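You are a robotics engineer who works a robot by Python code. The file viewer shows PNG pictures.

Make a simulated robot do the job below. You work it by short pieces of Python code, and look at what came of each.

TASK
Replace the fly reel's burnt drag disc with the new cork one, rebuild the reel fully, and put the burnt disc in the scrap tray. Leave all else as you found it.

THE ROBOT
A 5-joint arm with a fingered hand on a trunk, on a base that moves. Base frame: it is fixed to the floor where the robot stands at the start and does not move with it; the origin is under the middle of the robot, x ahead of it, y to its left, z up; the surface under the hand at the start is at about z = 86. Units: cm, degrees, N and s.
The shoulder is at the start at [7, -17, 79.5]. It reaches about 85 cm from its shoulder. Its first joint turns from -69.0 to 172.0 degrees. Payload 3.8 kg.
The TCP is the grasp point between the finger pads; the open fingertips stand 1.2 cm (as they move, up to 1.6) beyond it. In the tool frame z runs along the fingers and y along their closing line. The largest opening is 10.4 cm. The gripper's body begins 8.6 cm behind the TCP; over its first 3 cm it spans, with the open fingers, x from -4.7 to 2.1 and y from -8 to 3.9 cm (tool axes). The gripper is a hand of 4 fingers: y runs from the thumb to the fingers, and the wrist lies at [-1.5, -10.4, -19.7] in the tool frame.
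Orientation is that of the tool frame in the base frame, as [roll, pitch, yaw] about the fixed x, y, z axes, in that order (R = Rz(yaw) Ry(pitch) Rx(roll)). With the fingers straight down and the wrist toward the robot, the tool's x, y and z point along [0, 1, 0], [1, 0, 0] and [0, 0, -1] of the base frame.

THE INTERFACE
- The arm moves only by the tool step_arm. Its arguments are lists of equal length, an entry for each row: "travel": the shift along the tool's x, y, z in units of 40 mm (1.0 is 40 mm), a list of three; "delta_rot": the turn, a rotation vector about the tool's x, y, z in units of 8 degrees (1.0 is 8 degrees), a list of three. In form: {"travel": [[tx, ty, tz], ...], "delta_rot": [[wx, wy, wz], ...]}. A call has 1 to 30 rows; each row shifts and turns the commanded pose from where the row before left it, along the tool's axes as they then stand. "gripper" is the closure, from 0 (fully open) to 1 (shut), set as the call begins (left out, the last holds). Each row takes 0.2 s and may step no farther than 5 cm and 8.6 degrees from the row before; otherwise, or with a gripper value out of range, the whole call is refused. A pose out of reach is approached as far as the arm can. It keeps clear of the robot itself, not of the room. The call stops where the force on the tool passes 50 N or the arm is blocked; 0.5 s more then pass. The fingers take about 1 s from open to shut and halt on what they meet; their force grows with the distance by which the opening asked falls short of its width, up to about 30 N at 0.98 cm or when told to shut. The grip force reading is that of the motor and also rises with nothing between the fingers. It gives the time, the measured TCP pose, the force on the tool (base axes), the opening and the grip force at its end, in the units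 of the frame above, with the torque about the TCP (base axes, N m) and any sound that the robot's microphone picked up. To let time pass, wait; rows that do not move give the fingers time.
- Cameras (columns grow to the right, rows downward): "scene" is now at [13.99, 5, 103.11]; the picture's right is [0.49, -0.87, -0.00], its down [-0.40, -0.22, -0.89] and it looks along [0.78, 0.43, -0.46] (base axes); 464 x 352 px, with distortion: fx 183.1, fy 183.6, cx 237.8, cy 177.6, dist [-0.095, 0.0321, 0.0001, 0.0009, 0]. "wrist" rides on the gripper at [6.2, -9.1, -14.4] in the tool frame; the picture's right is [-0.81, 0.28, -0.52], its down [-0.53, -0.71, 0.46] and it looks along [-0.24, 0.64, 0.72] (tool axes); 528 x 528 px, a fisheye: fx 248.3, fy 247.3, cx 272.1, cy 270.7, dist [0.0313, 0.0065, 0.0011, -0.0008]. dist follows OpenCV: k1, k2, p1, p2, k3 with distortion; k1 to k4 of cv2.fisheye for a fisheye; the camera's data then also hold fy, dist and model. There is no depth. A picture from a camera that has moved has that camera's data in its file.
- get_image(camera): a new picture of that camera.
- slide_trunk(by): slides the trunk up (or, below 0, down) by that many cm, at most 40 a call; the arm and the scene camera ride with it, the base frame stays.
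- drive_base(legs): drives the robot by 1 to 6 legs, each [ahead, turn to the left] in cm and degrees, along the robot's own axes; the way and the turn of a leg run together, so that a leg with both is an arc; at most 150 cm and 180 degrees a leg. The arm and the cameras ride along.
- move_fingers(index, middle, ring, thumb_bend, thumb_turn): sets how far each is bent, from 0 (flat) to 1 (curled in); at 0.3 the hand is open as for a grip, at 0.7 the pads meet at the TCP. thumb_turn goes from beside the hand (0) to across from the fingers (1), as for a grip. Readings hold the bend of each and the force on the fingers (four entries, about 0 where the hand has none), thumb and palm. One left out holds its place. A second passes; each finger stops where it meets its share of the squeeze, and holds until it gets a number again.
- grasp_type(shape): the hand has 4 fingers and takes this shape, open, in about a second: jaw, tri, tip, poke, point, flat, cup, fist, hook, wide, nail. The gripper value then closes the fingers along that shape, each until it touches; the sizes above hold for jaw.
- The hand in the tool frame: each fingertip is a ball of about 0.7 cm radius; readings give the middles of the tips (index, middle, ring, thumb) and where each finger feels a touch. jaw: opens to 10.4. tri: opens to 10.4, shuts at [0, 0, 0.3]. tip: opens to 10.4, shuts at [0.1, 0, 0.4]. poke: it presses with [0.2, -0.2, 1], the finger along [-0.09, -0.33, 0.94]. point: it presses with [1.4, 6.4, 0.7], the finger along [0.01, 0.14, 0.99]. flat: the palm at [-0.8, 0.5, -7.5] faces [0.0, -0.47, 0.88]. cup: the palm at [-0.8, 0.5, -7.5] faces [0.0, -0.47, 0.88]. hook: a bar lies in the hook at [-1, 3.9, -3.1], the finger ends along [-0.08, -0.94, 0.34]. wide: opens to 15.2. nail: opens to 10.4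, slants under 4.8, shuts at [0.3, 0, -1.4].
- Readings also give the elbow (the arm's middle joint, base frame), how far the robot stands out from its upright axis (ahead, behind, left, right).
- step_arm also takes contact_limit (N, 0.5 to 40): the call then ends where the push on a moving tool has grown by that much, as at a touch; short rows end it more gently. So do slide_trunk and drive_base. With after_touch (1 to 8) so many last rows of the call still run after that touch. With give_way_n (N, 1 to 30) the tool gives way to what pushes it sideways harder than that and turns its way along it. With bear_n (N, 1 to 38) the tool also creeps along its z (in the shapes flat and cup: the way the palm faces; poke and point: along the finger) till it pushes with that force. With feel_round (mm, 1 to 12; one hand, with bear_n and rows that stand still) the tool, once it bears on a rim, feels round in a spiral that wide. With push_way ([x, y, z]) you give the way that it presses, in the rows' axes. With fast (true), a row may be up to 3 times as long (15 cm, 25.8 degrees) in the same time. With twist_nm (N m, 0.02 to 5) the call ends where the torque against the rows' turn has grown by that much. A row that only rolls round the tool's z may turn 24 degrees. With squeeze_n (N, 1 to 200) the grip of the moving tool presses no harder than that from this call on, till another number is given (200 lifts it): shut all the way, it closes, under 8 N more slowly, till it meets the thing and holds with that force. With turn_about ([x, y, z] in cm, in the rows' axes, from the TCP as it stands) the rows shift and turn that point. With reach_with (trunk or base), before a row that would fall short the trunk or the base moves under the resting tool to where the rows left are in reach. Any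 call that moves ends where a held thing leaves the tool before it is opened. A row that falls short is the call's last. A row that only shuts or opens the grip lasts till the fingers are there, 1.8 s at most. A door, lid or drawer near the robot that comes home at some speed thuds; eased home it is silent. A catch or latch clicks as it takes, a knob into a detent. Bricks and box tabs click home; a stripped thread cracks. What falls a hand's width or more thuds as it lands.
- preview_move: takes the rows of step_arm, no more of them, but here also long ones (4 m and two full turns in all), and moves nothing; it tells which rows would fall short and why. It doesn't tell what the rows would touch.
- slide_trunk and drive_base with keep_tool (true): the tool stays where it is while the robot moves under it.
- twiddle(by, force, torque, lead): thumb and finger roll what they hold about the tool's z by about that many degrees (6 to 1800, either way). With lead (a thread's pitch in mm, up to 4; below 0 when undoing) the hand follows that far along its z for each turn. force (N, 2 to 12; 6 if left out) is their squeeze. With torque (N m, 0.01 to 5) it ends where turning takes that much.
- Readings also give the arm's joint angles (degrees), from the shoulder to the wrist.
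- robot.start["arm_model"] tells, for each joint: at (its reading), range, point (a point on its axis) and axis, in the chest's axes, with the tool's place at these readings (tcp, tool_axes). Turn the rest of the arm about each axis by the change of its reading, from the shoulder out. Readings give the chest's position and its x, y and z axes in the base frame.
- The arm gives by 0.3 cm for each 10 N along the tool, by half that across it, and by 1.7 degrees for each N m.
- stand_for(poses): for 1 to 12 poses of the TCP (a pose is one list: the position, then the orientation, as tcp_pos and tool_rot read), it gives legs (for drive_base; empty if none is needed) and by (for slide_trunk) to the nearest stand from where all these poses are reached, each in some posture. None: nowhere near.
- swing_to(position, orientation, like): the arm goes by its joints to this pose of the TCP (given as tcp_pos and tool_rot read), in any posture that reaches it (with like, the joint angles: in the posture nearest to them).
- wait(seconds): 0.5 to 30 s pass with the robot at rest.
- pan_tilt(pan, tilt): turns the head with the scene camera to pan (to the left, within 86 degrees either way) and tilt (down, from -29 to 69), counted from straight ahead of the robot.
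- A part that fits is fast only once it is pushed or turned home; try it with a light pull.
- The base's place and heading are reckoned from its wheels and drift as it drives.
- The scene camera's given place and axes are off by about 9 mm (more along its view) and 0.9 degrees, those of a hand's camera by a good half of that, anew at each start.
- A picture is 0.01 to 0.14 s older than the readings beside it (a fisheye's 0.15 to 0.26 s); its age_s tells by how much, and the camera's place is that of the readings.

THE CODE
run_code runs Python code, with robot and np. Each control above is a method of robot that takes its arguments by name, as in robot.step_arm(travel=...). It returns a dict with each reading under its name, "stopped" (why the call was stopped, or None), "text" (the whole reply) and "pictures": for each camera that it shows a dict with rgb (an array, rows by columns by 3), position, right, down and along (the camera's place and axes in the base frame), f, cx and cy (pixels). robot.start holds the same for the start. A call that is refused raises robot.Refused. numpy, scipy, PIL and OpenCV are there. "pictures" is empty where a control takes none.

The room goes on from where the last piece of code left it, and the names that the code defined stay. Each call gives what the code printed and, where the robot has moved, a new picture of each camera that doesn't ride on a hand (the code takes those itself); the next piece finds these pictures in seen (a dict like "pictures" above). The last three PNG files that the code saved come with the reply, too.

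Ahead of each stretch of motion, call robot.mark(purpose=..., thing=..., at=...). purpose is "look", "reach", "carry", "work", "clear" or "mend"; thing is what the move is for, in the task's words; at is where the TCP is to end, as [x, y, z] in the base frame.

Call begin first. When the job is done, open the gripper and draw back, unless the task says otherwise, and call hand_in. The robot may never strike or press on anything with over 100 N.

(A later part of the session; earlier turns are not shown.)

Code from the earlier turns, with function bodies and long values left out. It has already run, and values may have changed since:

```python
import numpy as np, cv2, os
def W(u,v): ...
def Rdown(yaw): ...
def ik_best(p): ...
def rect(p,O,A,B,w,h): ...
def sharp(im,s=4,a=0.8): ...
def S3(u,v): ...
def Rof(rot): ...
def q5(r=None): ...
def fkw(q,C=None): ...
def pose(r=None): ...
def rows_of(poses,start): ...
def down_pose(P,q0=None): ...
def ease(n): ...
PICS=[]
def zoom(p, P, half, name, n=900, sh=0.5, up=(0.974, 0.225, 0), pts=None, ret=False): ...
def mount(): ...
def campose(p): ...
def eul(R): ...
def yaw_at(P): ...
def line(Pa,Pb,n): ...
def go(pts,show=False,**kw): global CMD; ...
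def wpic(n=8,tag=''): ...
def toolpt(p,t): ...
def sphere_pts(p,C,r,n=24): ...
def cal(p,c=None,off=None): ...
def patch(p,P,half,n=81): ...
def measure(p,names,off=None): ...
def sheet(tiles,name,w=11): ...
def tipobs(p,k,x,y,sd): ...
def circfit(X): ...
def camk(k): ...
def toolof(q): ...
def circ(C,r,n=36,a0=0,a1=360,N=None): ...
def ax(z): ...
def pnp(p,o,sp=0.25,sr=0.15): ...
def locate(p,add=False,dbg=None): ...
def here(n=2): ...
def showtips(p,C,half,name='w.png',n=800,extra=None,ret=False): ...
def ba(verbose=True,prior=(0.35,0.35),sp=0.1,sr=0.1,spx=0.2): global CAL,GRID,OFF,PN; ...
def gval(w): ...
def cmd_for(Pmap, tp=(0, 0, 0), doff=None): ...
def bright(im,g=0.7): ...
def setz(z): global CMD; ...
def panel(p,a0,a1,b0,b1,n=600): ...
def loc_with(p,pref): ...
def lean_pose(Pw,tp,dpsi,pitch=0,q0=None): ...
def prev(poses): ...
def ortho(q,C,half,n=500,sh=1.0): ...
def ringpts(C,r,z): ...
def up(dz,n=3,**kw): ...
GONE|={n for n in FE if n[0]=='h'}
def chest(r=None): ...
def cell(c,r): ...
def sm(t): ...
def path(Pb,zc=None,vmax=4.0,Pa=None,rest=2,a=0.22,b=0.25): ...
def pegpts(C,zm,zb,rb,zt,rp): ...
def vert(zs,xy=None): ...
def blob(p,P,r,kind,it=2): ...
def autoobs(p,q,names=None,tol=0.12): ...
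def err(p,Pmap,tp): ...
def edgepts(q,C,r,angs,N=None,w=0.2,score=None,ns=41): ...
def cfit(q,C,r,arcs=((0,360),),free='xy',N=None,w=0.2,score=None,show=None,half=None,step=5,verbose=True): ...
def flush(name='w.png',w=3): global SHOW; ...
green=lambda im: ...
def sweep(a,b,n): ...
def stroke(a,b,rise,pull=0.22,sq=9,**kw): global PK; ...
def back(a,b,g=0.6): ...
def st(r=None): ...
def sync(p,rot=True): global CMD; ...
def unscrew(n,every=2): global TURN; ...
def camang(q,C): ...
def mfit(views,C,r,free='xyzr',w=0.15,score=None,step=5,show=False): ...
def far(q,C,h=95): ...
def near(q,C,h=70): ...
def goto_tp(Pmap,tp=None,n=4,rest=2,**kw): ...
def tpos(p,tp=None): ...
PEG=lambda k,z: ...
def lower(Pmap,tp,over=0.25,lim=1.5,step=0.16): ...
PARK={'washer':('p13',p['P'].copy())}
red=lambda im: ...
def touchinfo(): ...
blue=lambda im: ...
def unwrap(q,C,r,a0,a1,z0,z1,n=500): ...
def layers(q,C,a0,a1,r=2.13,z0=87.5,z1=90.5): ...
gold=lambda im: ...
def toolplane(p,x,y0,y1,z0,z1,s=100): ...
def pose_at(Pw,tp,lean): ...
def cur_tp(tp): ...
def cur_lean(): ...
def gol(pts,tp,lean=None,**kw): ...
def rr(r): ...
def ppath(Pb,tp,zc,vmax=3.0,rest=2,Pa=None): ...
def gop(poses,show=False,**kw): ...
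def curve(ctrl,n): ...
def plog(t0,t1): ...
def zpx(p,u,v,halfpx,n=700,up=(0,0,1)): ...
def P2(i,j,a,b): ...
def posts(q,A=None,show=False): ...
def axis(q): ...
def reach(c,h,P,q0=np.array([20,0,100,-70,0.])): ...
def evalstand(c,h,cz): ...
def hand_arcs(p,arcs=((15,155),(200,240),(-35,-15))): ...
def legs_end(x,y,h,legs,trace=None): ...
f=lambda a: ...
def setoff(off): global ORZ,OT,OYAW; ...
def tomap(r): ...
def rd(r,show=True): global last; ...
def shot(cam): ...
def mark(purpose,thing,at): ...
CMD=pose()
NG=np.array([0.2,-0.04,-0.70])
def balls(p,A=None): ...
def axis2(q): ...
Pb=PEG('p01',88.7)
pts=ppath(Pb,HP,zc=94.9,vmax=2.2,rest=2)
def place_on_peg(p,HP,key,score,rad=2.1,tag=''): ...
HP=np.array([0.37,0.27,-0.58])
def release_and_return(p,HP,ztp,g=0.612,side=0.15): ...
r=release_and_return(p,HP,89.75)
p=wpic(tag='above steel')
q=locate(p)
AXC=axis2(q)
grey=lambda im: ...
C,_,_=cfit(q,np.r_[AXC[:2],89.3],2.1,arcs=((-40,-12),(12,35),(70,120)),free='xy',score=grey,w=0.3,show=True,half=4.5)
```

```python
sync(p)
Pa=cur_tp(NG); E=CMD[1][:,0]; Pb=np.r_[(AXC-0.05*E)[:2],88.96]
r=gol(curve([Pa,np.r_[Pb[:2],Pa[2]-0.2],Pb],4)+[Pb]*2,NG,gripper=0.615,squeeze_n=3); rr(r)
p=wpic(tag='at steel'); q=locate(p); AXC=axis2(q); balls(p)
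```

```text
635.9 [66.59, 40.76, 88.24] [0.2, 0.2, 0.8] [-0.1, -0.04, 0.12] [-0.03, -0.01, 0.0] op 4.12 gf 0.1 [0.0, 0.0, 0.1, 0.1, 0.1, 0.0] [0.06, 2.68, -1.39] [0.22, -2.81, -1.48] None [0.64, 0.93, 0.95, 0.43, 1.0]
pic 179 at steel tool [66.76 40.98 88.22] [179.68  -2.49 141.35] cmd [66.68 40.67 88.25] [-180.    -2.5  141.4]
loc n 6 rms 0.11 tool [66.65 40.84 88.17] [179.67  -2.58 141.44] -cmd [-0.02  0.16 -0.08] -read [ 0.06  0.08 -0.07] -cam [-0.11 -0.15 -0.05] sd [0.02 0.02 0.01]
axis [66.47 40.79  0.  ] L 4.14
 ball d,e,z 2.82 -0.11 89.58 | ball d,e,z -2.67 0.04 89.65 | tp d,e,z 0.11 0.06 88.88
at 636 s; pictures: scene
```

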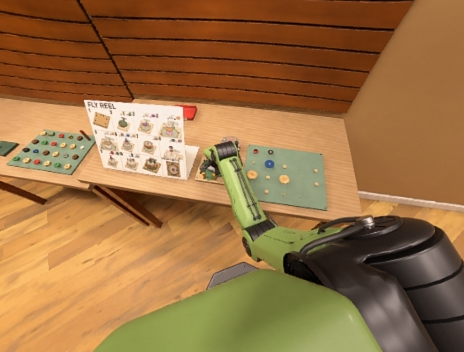

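```python
sync(p)
mark('work','steel drag washer',[66.6,40.7,88.3])
Pa=cur_tp(NG); Pb=np.r_[(Pa+0.65*(AXC-Pa))[:2],88.93]
r=gol([Pb+[0,0,0.012*i] for i in range(0,6)],NG,gripper=0.695,squeeze_n=3); rr(r)
r=gol([cur_tp(NG)]*2,NG); rr(r)
p=wpic(tag='steel pinched'); q=locate(p); AXC=axis2(q); balls(p)
zoom(q,np.r_[AXC[:2],89.3],3.5,'a.png',700)
```

```text
637.5 [66.57, 40.72, 88.29] [-0.9, -1.8, 0.6] None [0.05, 0.03, 0.03] op 3.15 gf 1.0 [11.6, 0.1, 0.0, 0.1, 3.0, 0.0] [0.2, 2.2, -1.42] [0.07, -2.42, -1.47] [[0.0, 2.12, -0.76], None, None, [0.1, -1.9, -0.82]] [0.7, 0.97, 0.99, 0.5, 1.0]
638.8 [66.6, 40.74, 88.34] [-1.5, 1.1, 1.1] [-0.25, -0.69, 1.07] [0.04, -0.03, 0.01] op 3.23 gf 0.8 [7.6, 0.0, 0.0, 0.1, 1.7, 0.0] [0.2, 2.2, -1.42] [0.2, -2.56, -1.53] [[-0.01, 1.96, -0.82], None, None, [0.18, -1.87, -0.94]] [0.71, 0.94, 0.96, 0.5, 1.0]
pic 180 steel pinched tool [66.54 40.81 88.36] [179.7   -2.53 141.34] cmd [66.64 40.76 88.28] [-180.     -2.5   141.54]
loc n 6 rms 0.09 tool [66.6  40.72 88.34] [179.62  -2.58 141.43] -cmd [-0.04 -0.03  0.06] -read [ 0.   -0.02  0.  ] -cam [ 0.06 -0.09 -0.02] sd [0.02 0.02 0.01]
axis [66.49 40.79  0.  ] L 4.15
 ball d,e,z 2.20 -0.00 89.78 | ball d,e,z -2.56 -0.01 89.86 | tp d,e,z -0.03 0.03 89.05
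at 639 s; pictures: scene, a.png
```

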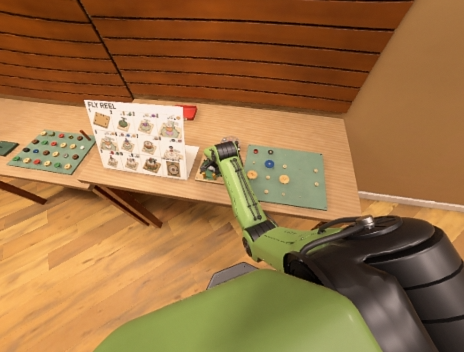

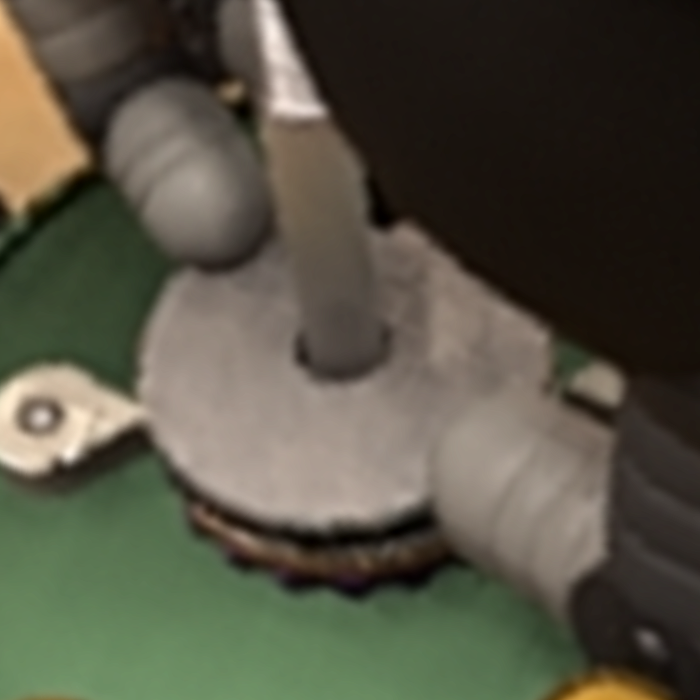

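```python
sync(p)
mark('carry','steel drag washer',[66.55,40.65,89.8])
Pa=cur_tp(NG); D=CMD[1][:,1]; E=CMD[1][:,0]; Pb=np.r_[(AXC-0.1*D-0.05*E)[:2],90.5]
r=gol(curve([Pa,Pb],7)+[Pb]*2,NG); rr(r); print(r['stopped'])
p=wpic(tag='steel lifting'); q=locate(p); AXC=axis2(q); balls(p)
zoom(q,np.r_[AXC[:2],90],3.5,'a.png',700)
```

```text
640.7 [66.67, 40.49, 89.73] [-0.1, -0.3, -0.5] [0.03, -0.08, 0.0] [0.01, 0.02, 0.0] op 3.18 gf 0.4 [1.3, 0.0, 0.0, 0.1, 0.6, 0.0] [0.2, 2.2, -1.42] [0.19, -2.48, -1.56] [[0.06, 1.88, -0.73], None, None, [-0.23, -1.89, -0.71]] [0.7, 0.94, 0.96, 0.5, 1.0]
None
pic 181 steel lifting tool [66.8 40.6 89.7] [-179.81   -2.3   141.78] cmd [66.62 40.61 89.79] [-180.     -2.5   141.68]
loc n 6 rms 0.07 tool [66.7  40.62 89.7 ] [-179.89   -2.36  141.88] -cmd [ 0.08  0.01 -0.09] -read [ 0.03  0.13 -0.03] -cam [-0.1   0.02  0.  ] sd [0.02 0.02 0.01]
axis [66.54 40.8   0.  ] L 4.15
 ball d,e,z 2.16 -0.09 91.13 | ball d,e,z -2.52 -0.11 91.27 | tp d,e,z -0.08 -0.06 90.41
at 641 s; pictures: scene, a.png
```

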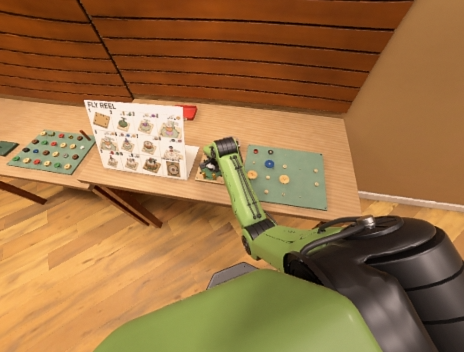

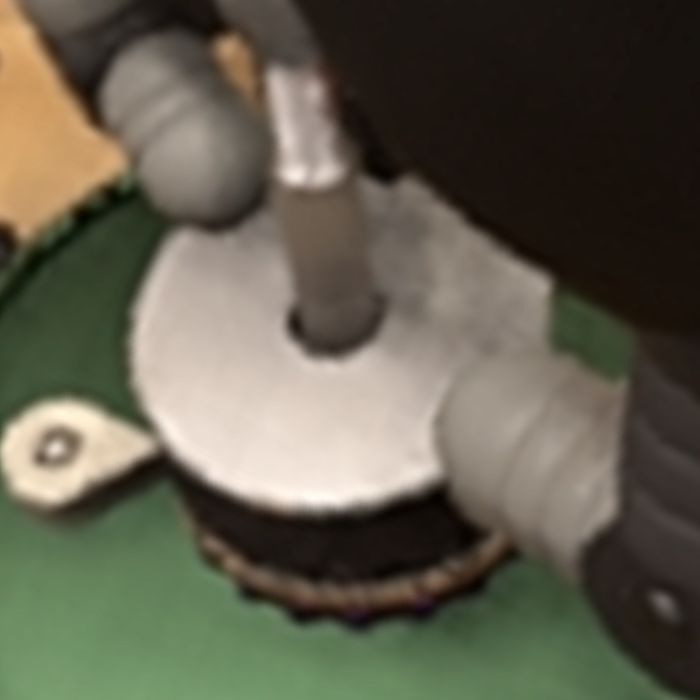

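```python
sync(p)
mark('carry','steel drag washer',[66.65,40.6,94.2])
Pa=cur_tp(NG); Pb=np.r_[Pa[:2],94.9]
r=gol(curve([Pa,Pb],10)+[Pb]*2,NG,contact_limit=2.2); rr(r); print(r['stopped'])
p=wpic(tag='steel lifted'); q=locate(p); AXC=axis2(q); balls(p)
SHOW=[]
greyb=lambda im: 2*im[...,2]-im[...,1]*0.5-im[...,0]*0.7
C,r_,N=cfit(q,tpos(p,[0.25,0.1,-0.75]),2.1,arcs=hand_arcs(p),free='xy',score=greyb,w=0.35,show=True,half=4)
print('steel in tool',(p['R'].T@(C-p['P'])).round(2))
C,r_,N=cfit(q,C,2.1,arcs=hand_arcs(p),free='xyzt',score=greyb,w=0.2,show=True)
print('steel in tool',(p['R'].T@(C-p['P'])).round(2)); flush('a.png')
```

```text
643.4 [66.54, 40.74, 94.23] [-0.1, 0.4, -1.4] [-0.24, 0.26, -0.24] [-0.01, -0.03, 0.0] op 3.18 gf 0.6 [1.4, 0.0, 0.0, 0.1, 0.2, 0.0] [0.2, 2.2, -1.42] [0.19, -2.48, -1.56] [[0.12, 1.87, -0.69], None, None, [-0.21, -1.83, -0.87]] [0.7, 0.94, 0.96, 0.5, 1.0]
None
pic 182 steel lifted tool [66.49 40.65 94.29] [-179.81   -2.82  142.05] cmd [66.7  40.63 94.19] [-180.     -2.5   142.36]
loc n 7 rms 0.08 tool [66.64 40.63 94.18] [-179.95   -2.72  142.12] -cmd [-0.05  0.   -0.01] -read [ 0.1  -0.11 -0.05] -cam [ 0.15 -0.02 -0.11] sd [0.02 0.03 0.01]
axis [66.57 40.84  0.  ] L 4.16
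 ball d,e,z 2.09 -0.05 95.61 | ball d,e,z -2.59 -0.07 95.75 | tp d,e,z -0.15 -0.02 94.89
circle [66.47 40.85 94.94] r 2.100 tilt [0. 0.] inl 26/40 rms 0.022
steel in tool [ 0.31  0.06 -0.75]
circle [66.73 41.   94.67] r 2.100 tilt [-7.7  3.3] inl 32/40 rms 0.017
steel in tool [ 0.18  0.34 -0.48]
at 643 s; pictures: scene, a.png
```

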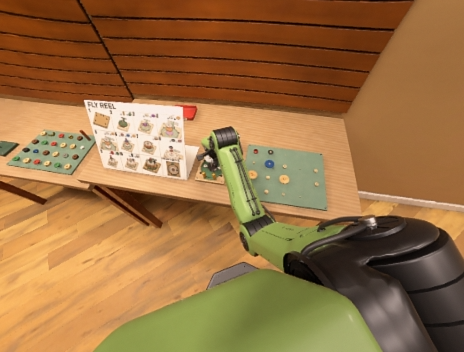

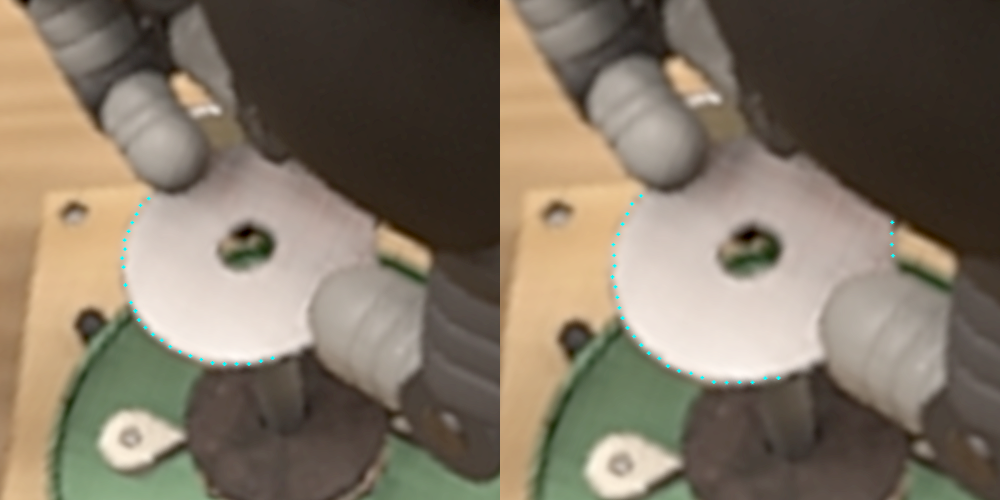

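```python
def peg_carry(p,HP,key,score,tag,vmax=2.4):
    sync(p); Pb=PEG(key,88.42)
    r=gol(ppath(Pb,HP,zc=94.9,vmax=vmax,rest=2),HP); rr(r); print(r['stopped'])
    p=wpic(tag=tag+' at pin'); q=locate(p)
    C,r_,N=cfit(q,tpos(p,HP+[0,0,-0.12]),2.1,arcs=hand_arcs(p),free='xy',score=score,w=0.3,show=True)
    print('disc',(p['R'].T@(C-p['P'])).round(2),'tp',tpos(p,HP),'err',(tpos(p,HP)-PEG(key,88.2)).round(2))
    return p
def peg_lower(p,HP,key,score,tag,gain=0.7):
    sync(p); Pa=cur_tp(HP); Pb=PEG(key,87.76)
    xy=Pa[:2]+gain*(Pb-Pa)[:2]
    pts=[np.r_[xy,z] for z in np.linspace(Pa[2]-0.01,Pb[2],6)]
    r=gol([pts[0]]+pts+[pts[-1]]*2,HP,contact_limit=1.5); rr(r); print(r['stopped'])
    p=wpic(tag=tag+' on peg'); q=locate(p); print('tp',tpos(p,HP))
    C,r_,N=cfit(q,tpos(p,HP+[0,0,-0.12]),2.1,arcs=hand_arcs(p),free='xy',score=score,w=0.25,show=True)
    print('disc',(p['R'].T@(C-p['P'])).round(2))
    return p
HP=np.array([0.29,0.2,-0.6]); SHOW=[]
mark('carry','steel drag washer',[70.9,16.7,87.25])
p=peg_carry(p,HP,'p11',grey,'steel'); flush('a.png')
```

```text
646.3 [69.81, 22.61, 94.47] [-0.3, 1.2, 0.0] None [-0.02, 0.03, -0.01] op 3.18 gf 0.1 [1.6, 0.1, 0.0, 0.1, 0.1, 0.0] [0.28, 2.46, -1.4] [0.17, -2.33, -1.54] [[0.1, 2.22, -0.67], None, None, None] [0.69, 0.93, 0.95, 0.5, 1.0]
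stopped in row 13: the held thing left the tool; the commanded pose is now the measured one
pic 183 steel at pin tool [69.85 22.4  94.32] [-180.     -2.67  111.33] cmd [70.87 16.7  87.81] [180.    -2.5  103.99]
loc n 8 rms 0.11 tool [69.83 22.43 94.29] [-179.91   -2.68  111.27] -cmd [-1.04  5.73  6.49] -read [ 0.02 -0.18 -0.18] -cam [-0.02  0.02 -0.03] sd [0.03 0.03 0.02]
circle [69.93 22.82 95.03] r 2.100 tilt [0. 0.] inl 25/40 rms 0.024
disc [ 0.37  0.23 -0.72] tp [69.92 22.74 94.91] err [-1.08  5.74  6.71]
at 646 s; pictures: scene, a.png
```

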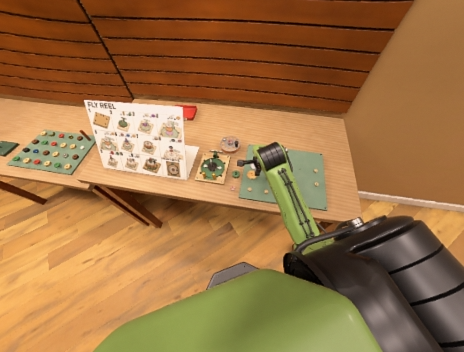

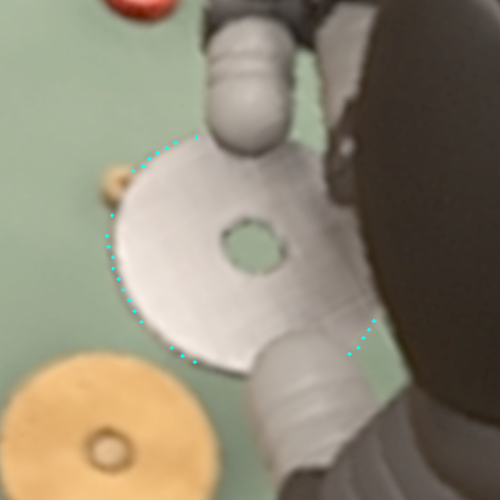

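```python
HP=np.array([0.35,0.3,-0.6]); sync(p); SHOW=[]
Pa=cur_tp(HP); Pb=PEG('p11',88.45)
r=gol(curve([Pa,np.r_[Pb[:2],Pa[2]-1.5],Pb+[0,0,2],Pb],11)+[Pb]*2,HP); rr(r); print(r['stopped'])
p=wpic(tag='steel at pin'); q=locate(p)
C,r_,N=cfit(q,tpos(p,HP+[0,0,-0.12]),2.1,arcs=hand_arcs(p),free='xy',score=grey,w=0.3,show=True)
print('disc',(p['R'].T@(C-p['P'])).round(2),'tp',tpos(p,HP),'err',(tpos(p,HP)-PEG('p11',88.2)).round(2)); flush('a.png')
```

```text
649.1 [70.91, 16.65, 87.88] [-0.3, 0.0, -0.4] [0.04, -0.49, 0.11] [-0.01, 0.0, 0.0] op 3.11 gf 0.2 [1.5, 0.0, 0.0, 0.0, 0.0, 0.1] [0.11, 2.3, -1.45] [0.17, -2.33, -1.54] [[0.08, 2.03, -0.71], None, None, None] [0.7, 0.93, 0.95, 0.5, 1.0]
None
pic 184 steel at pin tool [70.85 16.52 87.83] [179.95  -2.55 103.78] cmd [70.79 16.62 87.84] [180.   -2.5 103.9]
loc n 6 rms 0.18 tool [70.81 16.51 87.87] [-179.89   -2.52  103.88] -cmd [ 0.02 -0.11  0.03] -read [-0.1  -0.14 -0.01] -cam [-0.04 -0.02  0.03] sd [0.02 0.02 0.01]
circle [70.8  16.88 88.6 ] r 2.100 tilt [0. 0.] inl 21/40 rms 0.027
disc [ 0.4   0.07 -0.72] tp [71.03 16.89 88.48] err [ 0.03 -0.11  0.28]
at 649 s; pictures: scene, a.png
```

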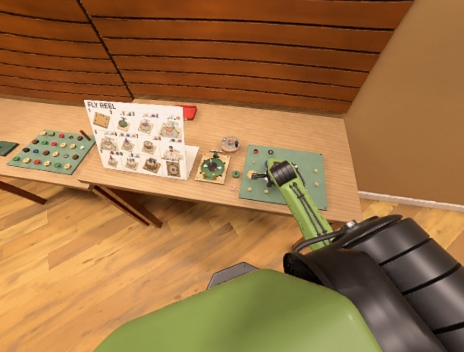

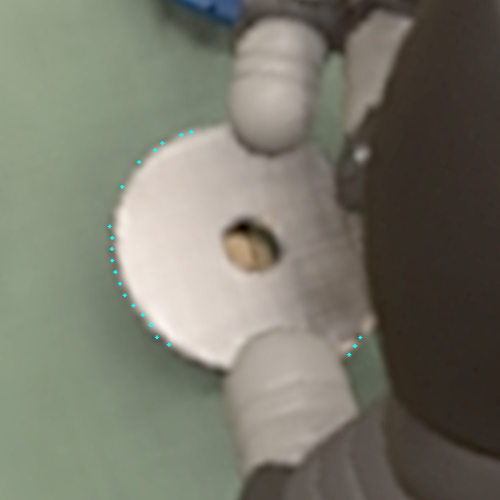

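```python
HP=np.array([0.38,0.14,-0.6]); SHOW=[]
p=peg_lower(p,HP,'p11',grey,'steel'); flush('a.png')
```

```text
651.1 [70.84, 16.62, 87.29] [0.1, -0.7, 0.7] [0.02, -0.2, 0.7] [0.04, -0.02, -0.02] op 3.16 gf 0.0 [0.8, 0.0, 0.1, 0.0, 0.2, 0.0] [0.11, 2.3, -1.45] [0.17, -2.33, -1.54] [[0.64, 1.92, -0.71], None, None, None] [0.7, 0.93, 0.95, 0.5, 1.0]
None
pic 185 steel on peg tool [70.91 16.58 87.13] [179.96  -2.54 104.4 ] cmd [70.91 16.59 87.14] [-180.     -2.5   104.23]
loc n 6 rms 0.19 tool [70.9  16.59 87.17] [-179.94   -2.57  104.38] -cmd [-0.01 -0.    0.03] -read [ 0.06 -0.03 -0.12] -cam [-0.01  0.    0.04] sd [0.02 0.02 0.01]
tp [70.95 16.96 87.79]
circle [71.11 16.95 87.91] r 2.100 tilt [0. 0.] inl 29/40 rms 0.027
disc [ 0.34  0.29 -0.72]
at 651 s; pictures: scene, a.png
```

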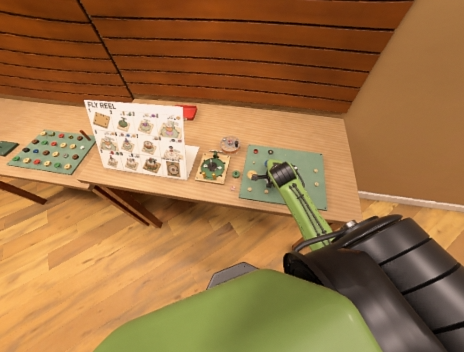

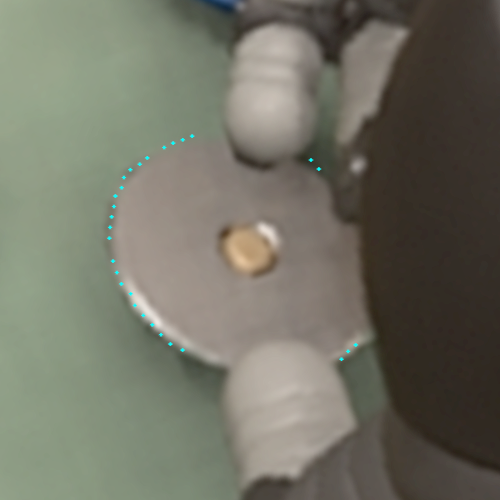

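```python
GONE.add('p11'); PARK['steel']=('p11',p['P'].copy())
mark('reach','burnt drag disc',[66.7,40.7,87.95])
r=release_and_return(p,HP,89.5,side=0.12)
p=wpic(tag='above burnt'); q=locate(p); AXC=axis2(q); balls(p)
zoom(q,np.r_[AXC[:2],89.1],4.5,'a.png',700)
```

```text
651.8 [71.0, 16.7, 87.12] [-0.7, 0.1, 0.6] None [0.03, 0.02, -0.01] op 4.55 gf 0.1 [0.0, 0.1, 0.1, 0.1, 0.0, 0.1] [0.11, 3.09, -1.39] [0.13, -3.0, -1.48] None [0.6, 0.93, 0.95, 0.4, 1.0]
656.6 [66.82, 40.84, 88.8] [-0.1, -0.5, 0.4] [-0.05, 0.08, 0.17] [0.0, -0.02, 0.0] op 4.46 gf 0.0 [0.1, 0.0, 0.0, 0.0, 0.0, 0.0] [0.17, 2.97, -1.38] [0.13, -3.0, -1.48] None [0.61, 0.93, 0.95, 0.4, 1.0]
pic 186 above burnt tool [66.75 40.94 88.81] [-179.9    -2.28  141.77] cmd [66.83 40.69 88.79] [-180.     -2.5   141.33]
loc n 6 rms 0.09 tool [66.82 40.85 88.68] [-179.98   -2.35  141.8 ] -cmd [-0.01  0.16 -0.11] -read [-0.    0.01 -0.12] -cam [ 0.07 -0.09 -0.13] sd [0.02 0.02 0.01]
axis [66.55 40.81  0.  ] L 4.15
 ball d,e,z 3.17 -0.06 90.06 | ball d,e,z -2.80 -0.11 90.16 | tp d,e,z 0.16 -0.01 89.39
at 657 s; pictures: scene, a.png
```

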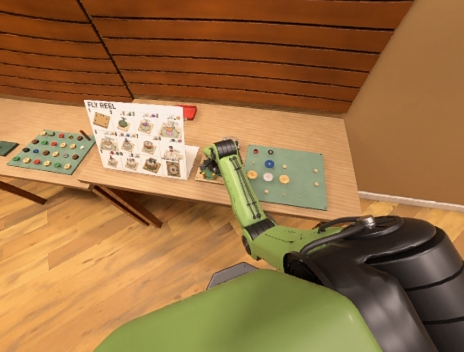

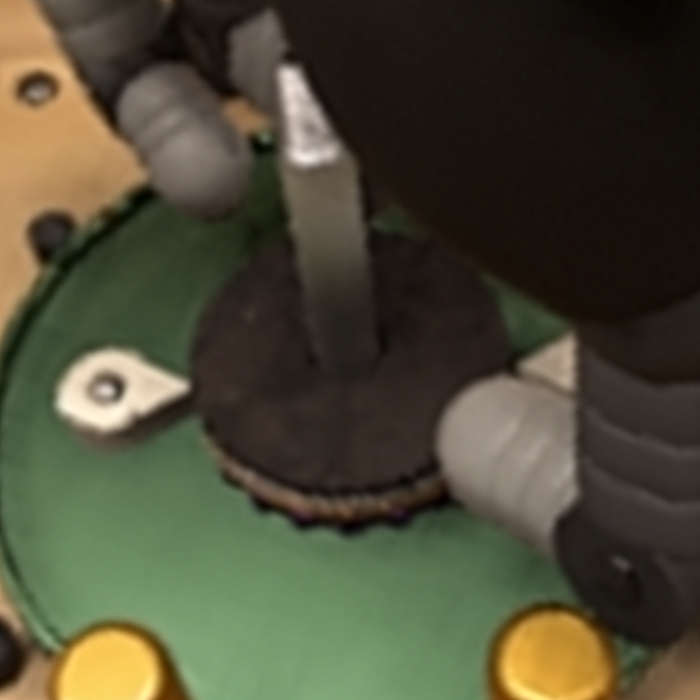

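```python
sync(p)
Pa=cur_tp(NG); E=CMD[1][:,0]; T=AXC-0.04*E; Pb=np.r_[(Pa+0.75*(T-Pa))[:2],88.68]
r=gol(curve([Pa,np.r_[Pb[:2],Pa[2]-0.2],Pb],4)+[Pb]*2,NG,gripper=0.615,squeeze_n=3); rr(r)
p=wpic(tag='at burnt'); q=locate(p); AXC=axis2(q); balls(p)
```

```text
657.9 [66.79, 40.73, 88.13] [0.0, 0.0, 0.4] [-0.21, 0.45, 0.01] [0.01, -0.02, 0.02] op 4.04 gf 0.0 [0.1, 0.1, 0.0, 0.0, 0.0, 0.0] [0.1, 2.76, -1.33] [0.09, -2.84, -1.47] None [0.64, 0.93, 0.95, 0.42, 1.0]
pic 187 at burnt tool [66.75 40.85 88.08] [179.91  -2.55 141.11] cmd [66.76 40.74 87.97] [-180.     -2.5   141.32]
loc n 6 rms 0.09 tool [66.78 40.77 88.04] [179.8   -2.63 141.16] -cmd [0.02 0.02 0.07] -read [-0.01  0.04 -0.09] -cam [ 0.03 -0.09 -0.04] sd [0.02 0.02 0.01]
axis [66.55 40.8   0.  ] L 4.15
 ball d,e,z 2.87 -0.16 89.39 | ball d,e,z -2.73 -0.17 89.51 | tp d,e,z 0.07 -0.03 88.75
at 658 s; pictures: scene
```

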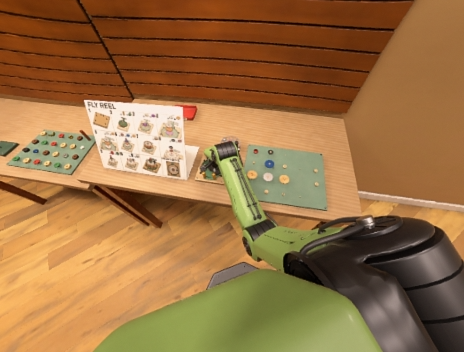

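```python
sync(p)
mark('work','burnt drag disc',[66.72,40.72,87.98])
Pa=cur_tp(NG); Pb=np.r_[(Pa+0.7*(AXC-0.03*CMD[1][:,0]-Pa))[:2],88.65]
r=gol([Pb+[0,0,0.01*i] for i in range(0,6)],NG,gripper=0.695,squeeze_n=3); rr(r)
r=gol([cur_tp(NG)]*2,NG); rr(r)
p=wpic(tag='burnt pinched'); q=locate(p); AXC=axis2(q); balls(p)
zoom(q,np.r_[AXC[:2],89.1],3.5,'a.png',700)
```

```text
659.2 [66.7, 40.69, 87.98] [-0.8, 0.4, 1.5] None [0.0, 0.02, 0.01] op 3.63 gf 3.2 [2.5, 0.0, 0.0, 0.0, 2.3, 0.0] [0.25, 2.47, -1.4] [0.13, -2.62, -1.5] [[-0.22, 2.08, -0.8], None, None, [0.14, -2.0, -0.81]] [0.67, 0.97, 0.98, 0.47, 1.0]
659.7 [66.69, 40.69, 87.98] [-0.2, -0.2, 0.1] [0.05, 0.02, 0.17] [0.02, -0.01, -0.03] op 3.63 gf 2.8 [2.5, 0.1, 0.1, 0.0, 2.4, 0.0] [0.25, 2.47, -1.4] [0.13, -2.62, -1.5] [[-0.24, 2.12, -0.84], None, None, [0.22, -2.13, -0.75]] [0.67, 0.97, 0.99, 0.47, 1.0]
pic 188 burnt pinched tool [66.72 40.78 87.96] [179.93  -2.58 141.03] cmd [66.75 40.73 87.99] [-180.     -2.5   141.32]
loc n 6 rms 0.11 tool [66.75 40.72 87.97] [179.8   -2.63 141.17] -cmd [ 0.   -0.01 -0.02] -read [ 0.06  0.03 -0.01] -cam [ 0.03 -0.07  0.01] sd [0.02 0.02 0.01]
axis [66.52 40.78  0.  ] L 4.15
 ball d,e,z 2.56 -0.03 89.39 | ball d,e,z -2.53 -0.16 89.47 | tp d,e,z 0.05 -0.05 88.68
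at 660 s; pictures: scene, a.png
```

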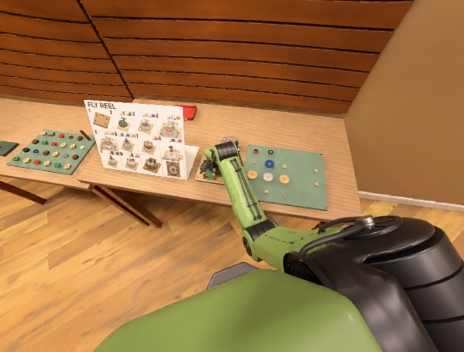

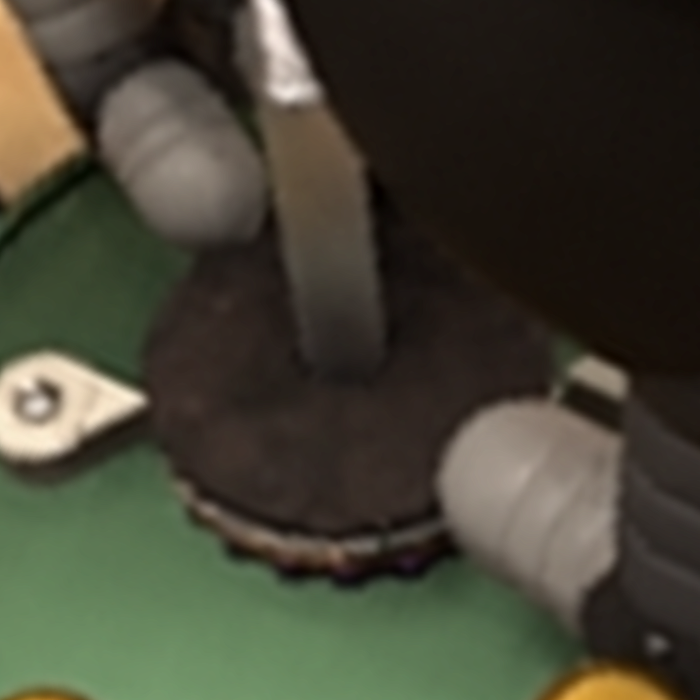

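```python
sync(p)
mark('carry','burnt drag disc',[66.72,40.72,88.9])
Pa=cur_tp(NG); Pb=np.r_[Pa[:2],89.6]
r=gol(curve([Pa,Pb],6)+[Pb]*2,NG); rr(r); print(r['stopped'])
p=wpic(tag='burnt lifting'); q=locate(p); AXC=axis2(q); balls(p)
zoom(q,np.r_[AXC[:2],89.3],3.5,'a.png',700)
```

```text
661.6 [66.57, 40.71, 88.97] [0.2, 0.6, -0.6] [0.37, 0.27, -0.21] [-0.01, 0.01, -0.02] op 3.64 gf 3.1 [2.9, 0.1, 0.0, 0.1, 2.8, 0.0] [0.25, 2.47, -1.4] [0.13, -2.62, -1.5] [[-0.21, 2.15, -0.82], None, None, [0.12, -1.99, -0.8]] [0.67, 0.97, 0.99, 0.47, 1.0]
None
pic 189 burnt lifting tool [66.73 40.63 88.94] [-179.89   -2.33  141.69] cmd [66.75 40.71 88.89] [-180.     -2.5   141.46]
loc n 6 rms 0.09 tool [66.77 40.7  88.96] [-179.97   -2.33  141.76] -cmd [ 0.03 -0.02  0.06] -read [ 0.2  -0.01 -0.01] -cam [0.04 0.07 0.01] sd [0.02 0.02 0.01]
axis [66.53 40.77  0.  ] L 4.14
 ball d,e,z 2.56 -0.04 90.36 | ball d,e,z -2.53 -0.17 90.46 | tp d,e,z 0.05 -0.07 89.66
at 662 s; pictures: scene, a.png
```

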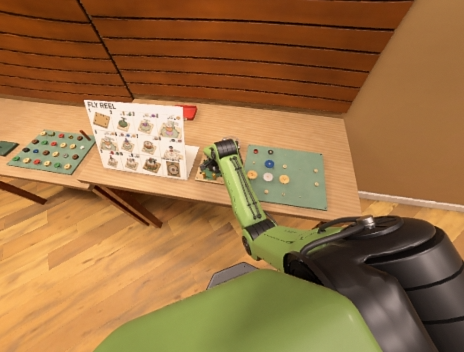

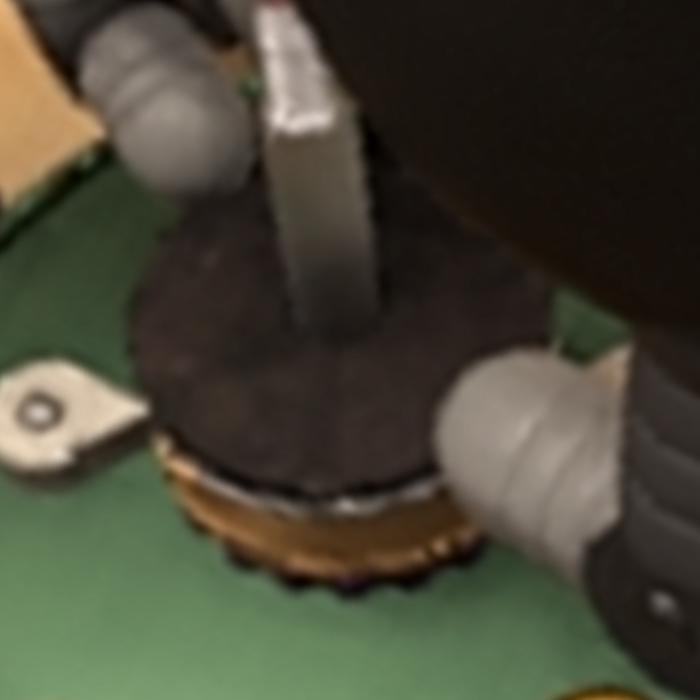

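```python
sync(p)
mark('mend','burnt drag disc',[66.72,40.72,88.13])
Pa=cur_tp(NG); Pb=np.r_[(Pa+0.5*(AXC-0.03*CMD[1][:,0]-Pa))[:2],88.83]
r=gol(curve([Pa,Pb],4)+[Pb],NG); rr(r)
r=gol([Pb]*2,NG,gripper=0.612); rr(r)
p=wpic(tag='burnt regrip'); q=locate(p); AXC=axis2(q); balls(p)
zoom(q,np.r_[AXC[:2],89.1],3.5,'a.png',700)
```

```text
662.7 [66.67, 40.61, 87.98] [-0.2, 0.4, -0.9] None [0.0, 0.02, 0.03] op 3.59 gf 3.1 [3.6, 0.0, 0.0, 0.0, 3.4, 0.1] [0.25, 2.47, -1.4] [0.13, -2.62, -1.5] [[-0.21, 2.14, -0.84], None, None, [0.17, -2.07, -0.83]] [0.67, 0.97, 0.99, 0.46, 1.0]
664.0 [66.7, 40.6, 88.01] [0.3, 0.0, 0.1] [0.15, 0.0, -0.09] [-0.03, 0.01, 0.01] op 4.03 gf 0.2 [0.0, 0.1, 0.1, 0.1, 0.1, 0.0] [0.14, 2.65, -1.4] [0.16, -2.79, -1.52] None [0.65, 0.93, 0.95, 0.43, 1.0]
pic 190 burnt regrip tool [66.71 40.68 88.07] [-179.93   -2.45  141.32] cmd [66.74 40.69 88.12] [-180.     -2.5   141.31]
loc n 6 rms 0.11 tool [66.74 40.69 88.09] [179.99  -2.5  141.33] -cmd [-0.    0.   -0.03] -read [0.04 0.09 0.08] -cam [0.03 0.   0.03] sd [0.02 0.02 0.01]
axis [66.43 40.78  0.  ] L 4.13
 ball d,e,z 2.77 -0.22 89.50 | ball d,e,z -2.67 -0.21 89.62 | tp d,e,z 0.08 -0.13 88.80
at 664 s; pictures: scene, a.png
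```

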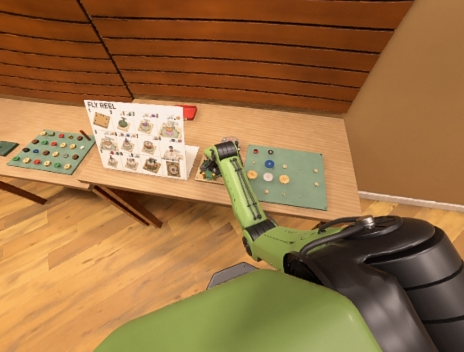

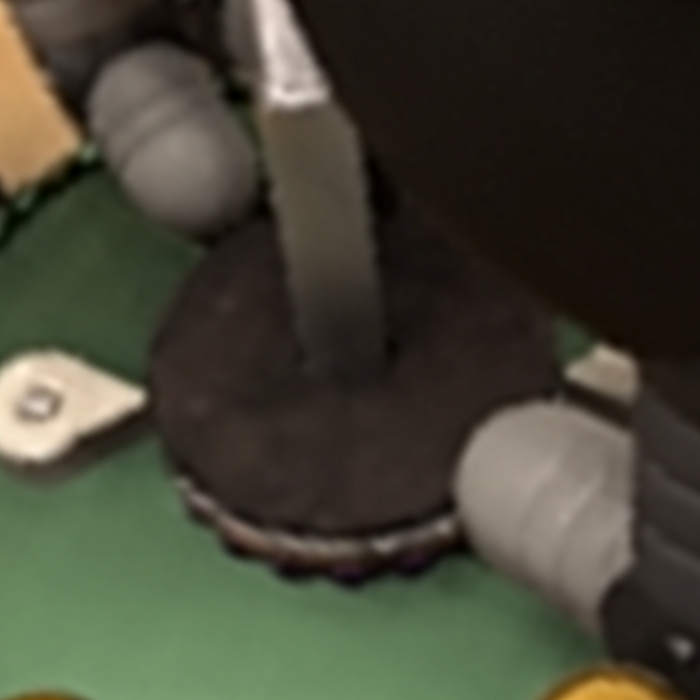

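```python
sync(p)
mark('work','burnt drag disc',[66.7,40.72,88.12])
Pa=cur_tp(NG); Pb=np.r_[(Pa+0.6*(AXC-0.03*CMD[1][:,0]-Pa))[:2],88.81]
r=gol([Pb+[0,0,0.004*i] for i in range(0,5)],NG,gripper=0.695,squeeze_n=3); rr(r)
r=gol([cur_tp(NG)]*2,NG); rr(r)
p=wpic(tag='burnt pinched'); q=locate(p); AXC=axis2(q); balls(p)
zoom(q,np.r_[AXC[:2],89.1],3.5,'a.png',700)
```

```text
665.2 [66.56, 40.71, 88.17] [0.2, 0.4, -0.7] [0.07, 0.24, 0.18] [-0.01, 0.0, 0.0] op 3.49 gf 3.2 [2.9, 0.0, 0.0, 0.0, 3.0, 0.0] [0.3, 2.39, -1.4] [0.19, -2.58, -1.5] [[-0.27, 2.07, -0.83], None, None, [-0.2, -1.97, -0.76]] [0.68, 0.97, 0.98, 0.48, 1.0]
665.8 [66.57, 40.71, 88.17] [-0.4, -0.2, 0.0] [-0.08, -0.17, 0.35] [0.0, -0.02, 0.01] op 3.48 gf 3.4 [2.6, 0.0, 0.0, 0.1, 2.5, 0.1] [0.3, 2.39, -1.4] [0.22, -2.54, -1.5] [[-0.27, 2.08, -0.74], None, None, [-0.14, -1.92, -0.88]] [0.68, 0.97, 0.99, 0.48, 1.0]
pic 191 burnt pinched tool [66.65 40.7  88.08] [-179.95   -2.65  141.29] cmd [66.66 40.69 88.12] [-180.     -2.5   141.41]
loc n 6 rms 0.10 tool [66.62 40.74 88.09] [180.    -2.62 141.41] -cmd [-0.05  0.05 -0.03] -read [ 0.05  0.03 -0.08] -cam [-0.04  0.04  0.01] sd [0.02 0.02 0.01]
axis [66.44 40.78  0.  ] L 4.16
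 ball d,e,z 2.47 0.07 89.50 | ball d,e,z -2.46 -0.01 89.60 | tp d,e,z 0.04 0.00 88.80
at 666 s; pictures: scene, a.png
```

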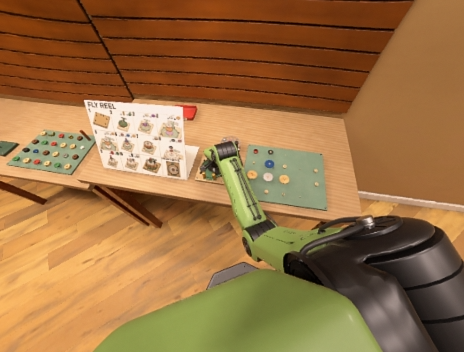

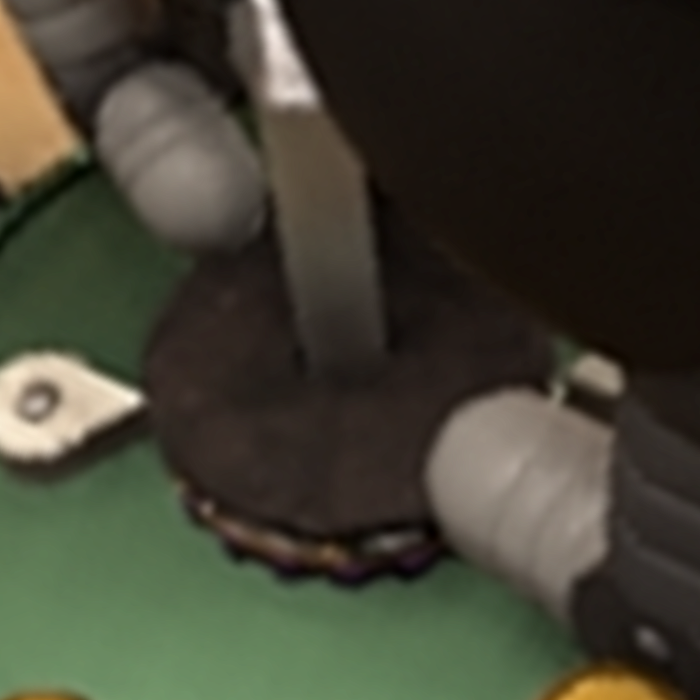

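```python
sync(p)
mark('carry','burnt drag disc',[66.62,40.72,89.1])
Pa=cur_tp(NG); Pb=np.r_[Pa[:2],89.8]
r=gol(curve([Pa,Pb],6)+[Pb]*2,NG); rr(r); print(r['stopped'])
p=wpic(tag='burnt lifting'); q=locate(p); AXC=axis2(q); balls(p)
zoom(q,np.r_[AXC[:2],89.3],3.5,'a.png',700)
```

```text
667.5 [66.63, 40.65, 89.05] [-1.1, -0.2, 0.3] [-0.04, 0.0, -0.08] [-0.02, 0.0, 0.03] op 3.48 gf 2.7 [2.6, 0.1, 0.2, 0.0, 2.7, 0.0] [0.3, 2.39, -1.4] [0.22, -2.54, -1.5] [[-0.23, 2.03, -0.84], None, None, [-0.17, -2.02, -0.82]] [0.68, 0.97, 0.99, 0.48, 1.0]
None
pic 192 burnt lifting tool [66.64 40.75 89.04] [-179.93   -2.67  141.4 ] cmd [66.62 40.74 89.09] [-180.     -2.5   141.69]
loc n 6 rms 0.10 tool [66.67 40.69 88.99] [180.    -2.65 141.44] -cmd [ 0.05 -0.04 -0.1 ] -read [ 0.04  0.04 -0.06] -cam [ 0.03 -0.06 -0.05] sd [0.02 0.02 0.01]
axis [66.45 40.76  0.  ] L 4.14
 ball d,e,z 2.47 0.02 90.41 | ball d,e,z -2.46 -0.06 90.50 | tp d,e,z 0.04 -0.04 89.70
at 668 s; pictures: scene, a.png
```

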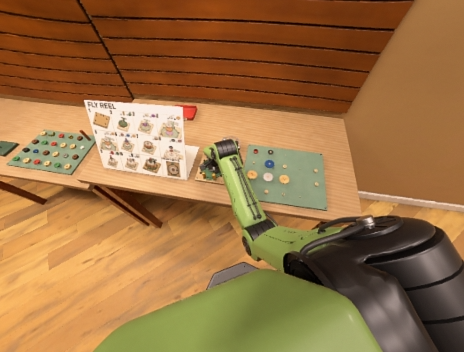

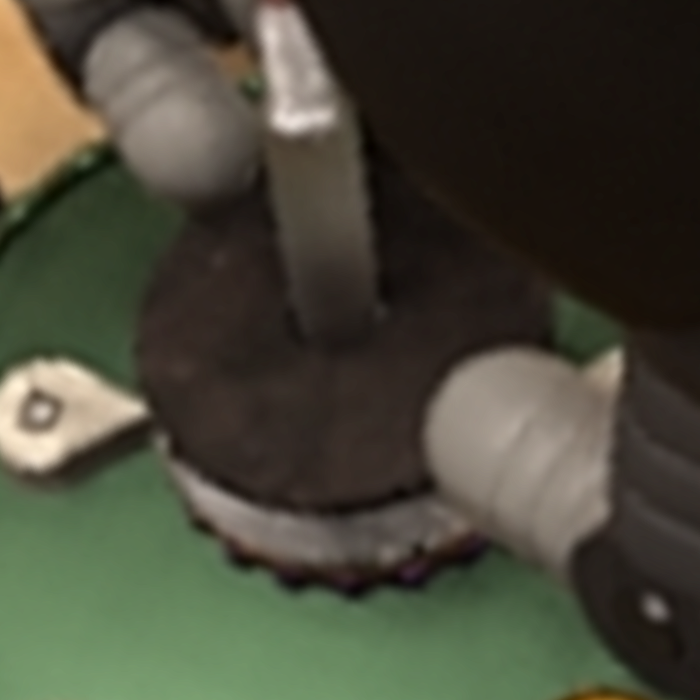

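```python
sync(p)
mark('carry','burnt drag disc',[66.65,40.7,94.2])
Pa=cur_tp(NG); Pb=np.r_[Pa[:2],94.9]
r=gol(curve([Pa,Pb],10)+[Pb]*2,NG,contact_limit=2.2); rr(r); print(r['stopped'])
p=wpic(tag='burnt lifted'); q=locate(p); AXC=axis2(q); balls(p)
SHOW=[]
dark=lambda im: -im.sum(-1)
C,r_,N=cfit(q,tpos(p,[0.2,0.0,-0.85]),2.1,arcs=hand_arcs(p),free='xy',score=dark,w=0.35,show=True,half=4)
print('burnt in tool',(p['R'].T@(C-p['P'])).round(2))
C,r_,N=cfit(q,C,2.1,arcs=hand_arcs(p),free='xyzt',score=dark,w=0.2,show=True)
print('burnt in tool',(p['R'].T@(C-p['P'])).round(2)); flush('a.png')
zoom(q,np.r_[AXC[:2],88.9],4,'b.png',700)
```

```text
670.4 [66.56, 40.67, 94.34] [-0.8, 0.7, 0.9] [-0.01, 0.15, 0.11] [-0.01, 0.01, 0.02] op 3.48 gf 2.9 [2.5, 0.0, 0.0, 0.0, 2.5, 0.0] [0.3, 2.39, -1.4] [0.22, -2.54, -1.5] [[-0.31, 2.1, -0.78], None, None, [-0.18, -1.99, -0.79]] [0.68, 0.97, 0.99, 0.48, 1.0]
None
pic 193 burnt lifted tool [66.66 40.75 94.4 ] [-179.84   -2.55  142.64] cmd [66.67 40.69 94.19] [-180.     -2.5   142.46]
loc n 7 rms 0.08 tool [66.64 40.72 94.24] [-179.92   -2.45  142.63] -cmd [-0.03  0.02  0.05] -read [ 0.08  0.05 -0.1 ] -cam [-0.01 -0.03 -0.16] sd [0.02 0.03 0.01]
axis [66.42 40.82  0.  ] L 4.17
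 ball d,e,z 2.45 0.00 95.65 | ball d,e,z -2.48 -0.08 95.75 | tp d,e,z 0.01 -0.07 94.95
circle [66.16 40.59 95.1 ] r 2.100 tilt [0. 0.] inl 23/40 rms 0.021
burnt in tool [ 0.35 -0.39 -0.84]
circle [66.39 40.8  95.02] r 2.100 tilt [-12.7  10.3] inl 35/40 rms 0.018
burnt in tool [ 0.29 -0.09 -0.77]
at 670 s; pictures: scene, a.png, b.png
```

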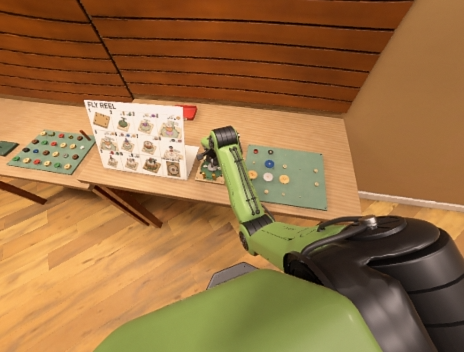

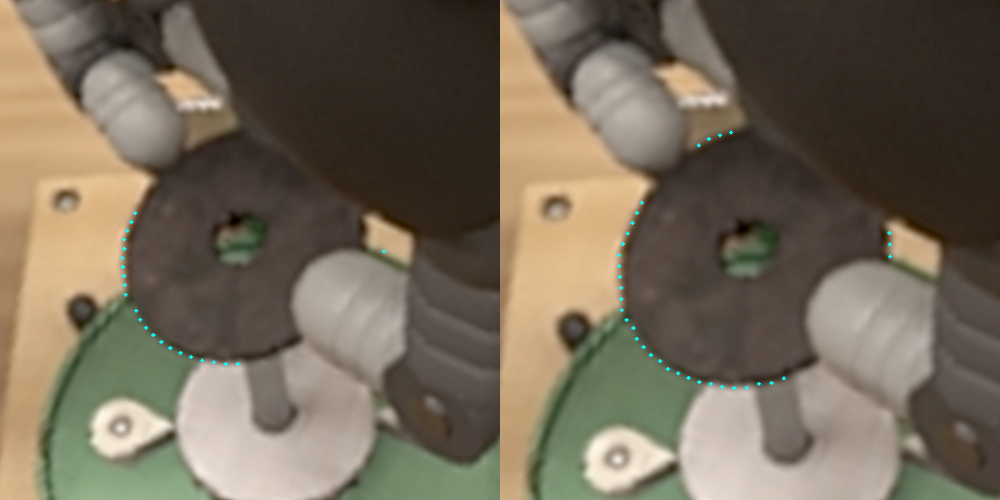

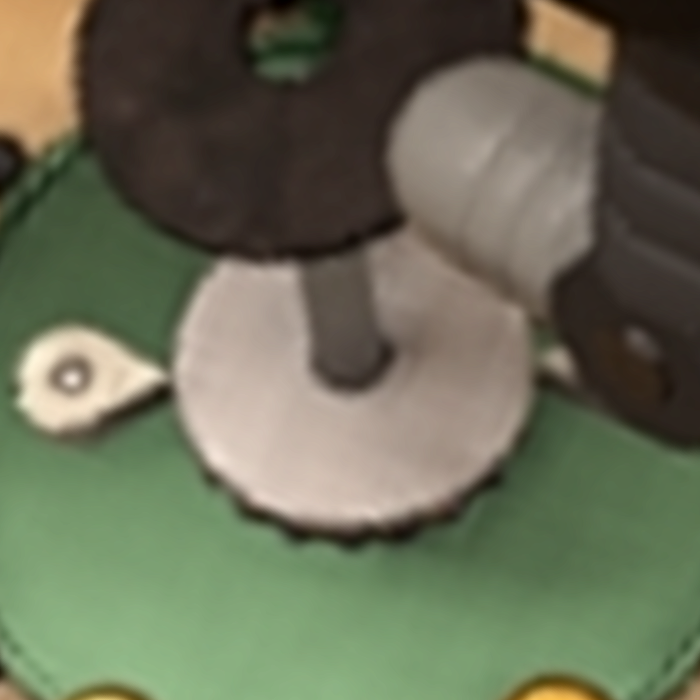

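```python
HP=np.array([0.29,-0.07,-0.63]); sync(p); SHOW=[]
mark('carry','burnt drag disc',[79.1,11.6,87.3])
Pb=PEG('p22',88.75)
r=gol(ppath(Pb,HP,zc=95.2,vmax=2.8,rest=2),HP); rr(r); print(r['stopped'])
p=wpic(tag='burnt at pin'); q=locate(p)
N0=p['R']@PICS[193]['R'].T@N
C,r_,N=cfit(q,tpos(p,HP+[0,0,-0.14]),2.1,arcs=hand_arcs(p),N=N0,free='xyt',score=dark,w=0.35,show=True)
print('disc',(p['R'].T@(C-p['P'])).round(2),'err',(C-PEG('p22',88.2)).round(2)); flush('a.png')
```

```text
674.7 [79.02, 11.61, 88.47] [-1.1, 0.7, 0.7] [-0.21, 0.36, -0.31] [-0.03, -0.02, 0.0] op 3.48 gf 2.5 [2.4, 0.1, 0.1, 0.0, 2.5, 0.0] [0.3, 2.39, -1.4] [0.22, -2.54, -1.5] [[-0.3, 2.08, -0.77], None, None, [-0.22, -1.89, -0.81]] [0.68, 0.97, 0.99, 0.48, 1.0]
None
pic 194 burnt at pin tool [79.07 11.54 88.4 ] [-179.99   -2.34   84.11] cmd [79.21 11.61 88.11] [180.   -2.5  84. ]
loc n 3 rms 0.04 tool [79.   11.42 88.37] [179.96  -2.16  84.24] -cmd [-0.21 -0.19  0.26] -read [-0.02 -0.19 -0.1 ] -cam [-0.07 -0.12 -0.02] sd [0.03 0.04 0.02]
circle [78.91 11.68 89.15] r 2.100 tilt [ 0.8 17.1] inl 35/40 rms 0.014
disc [ 0.28 -0.11 -0.77] err [-0.25 -0.2   0.95]
at 675 s; pictures: scene, a.png
```

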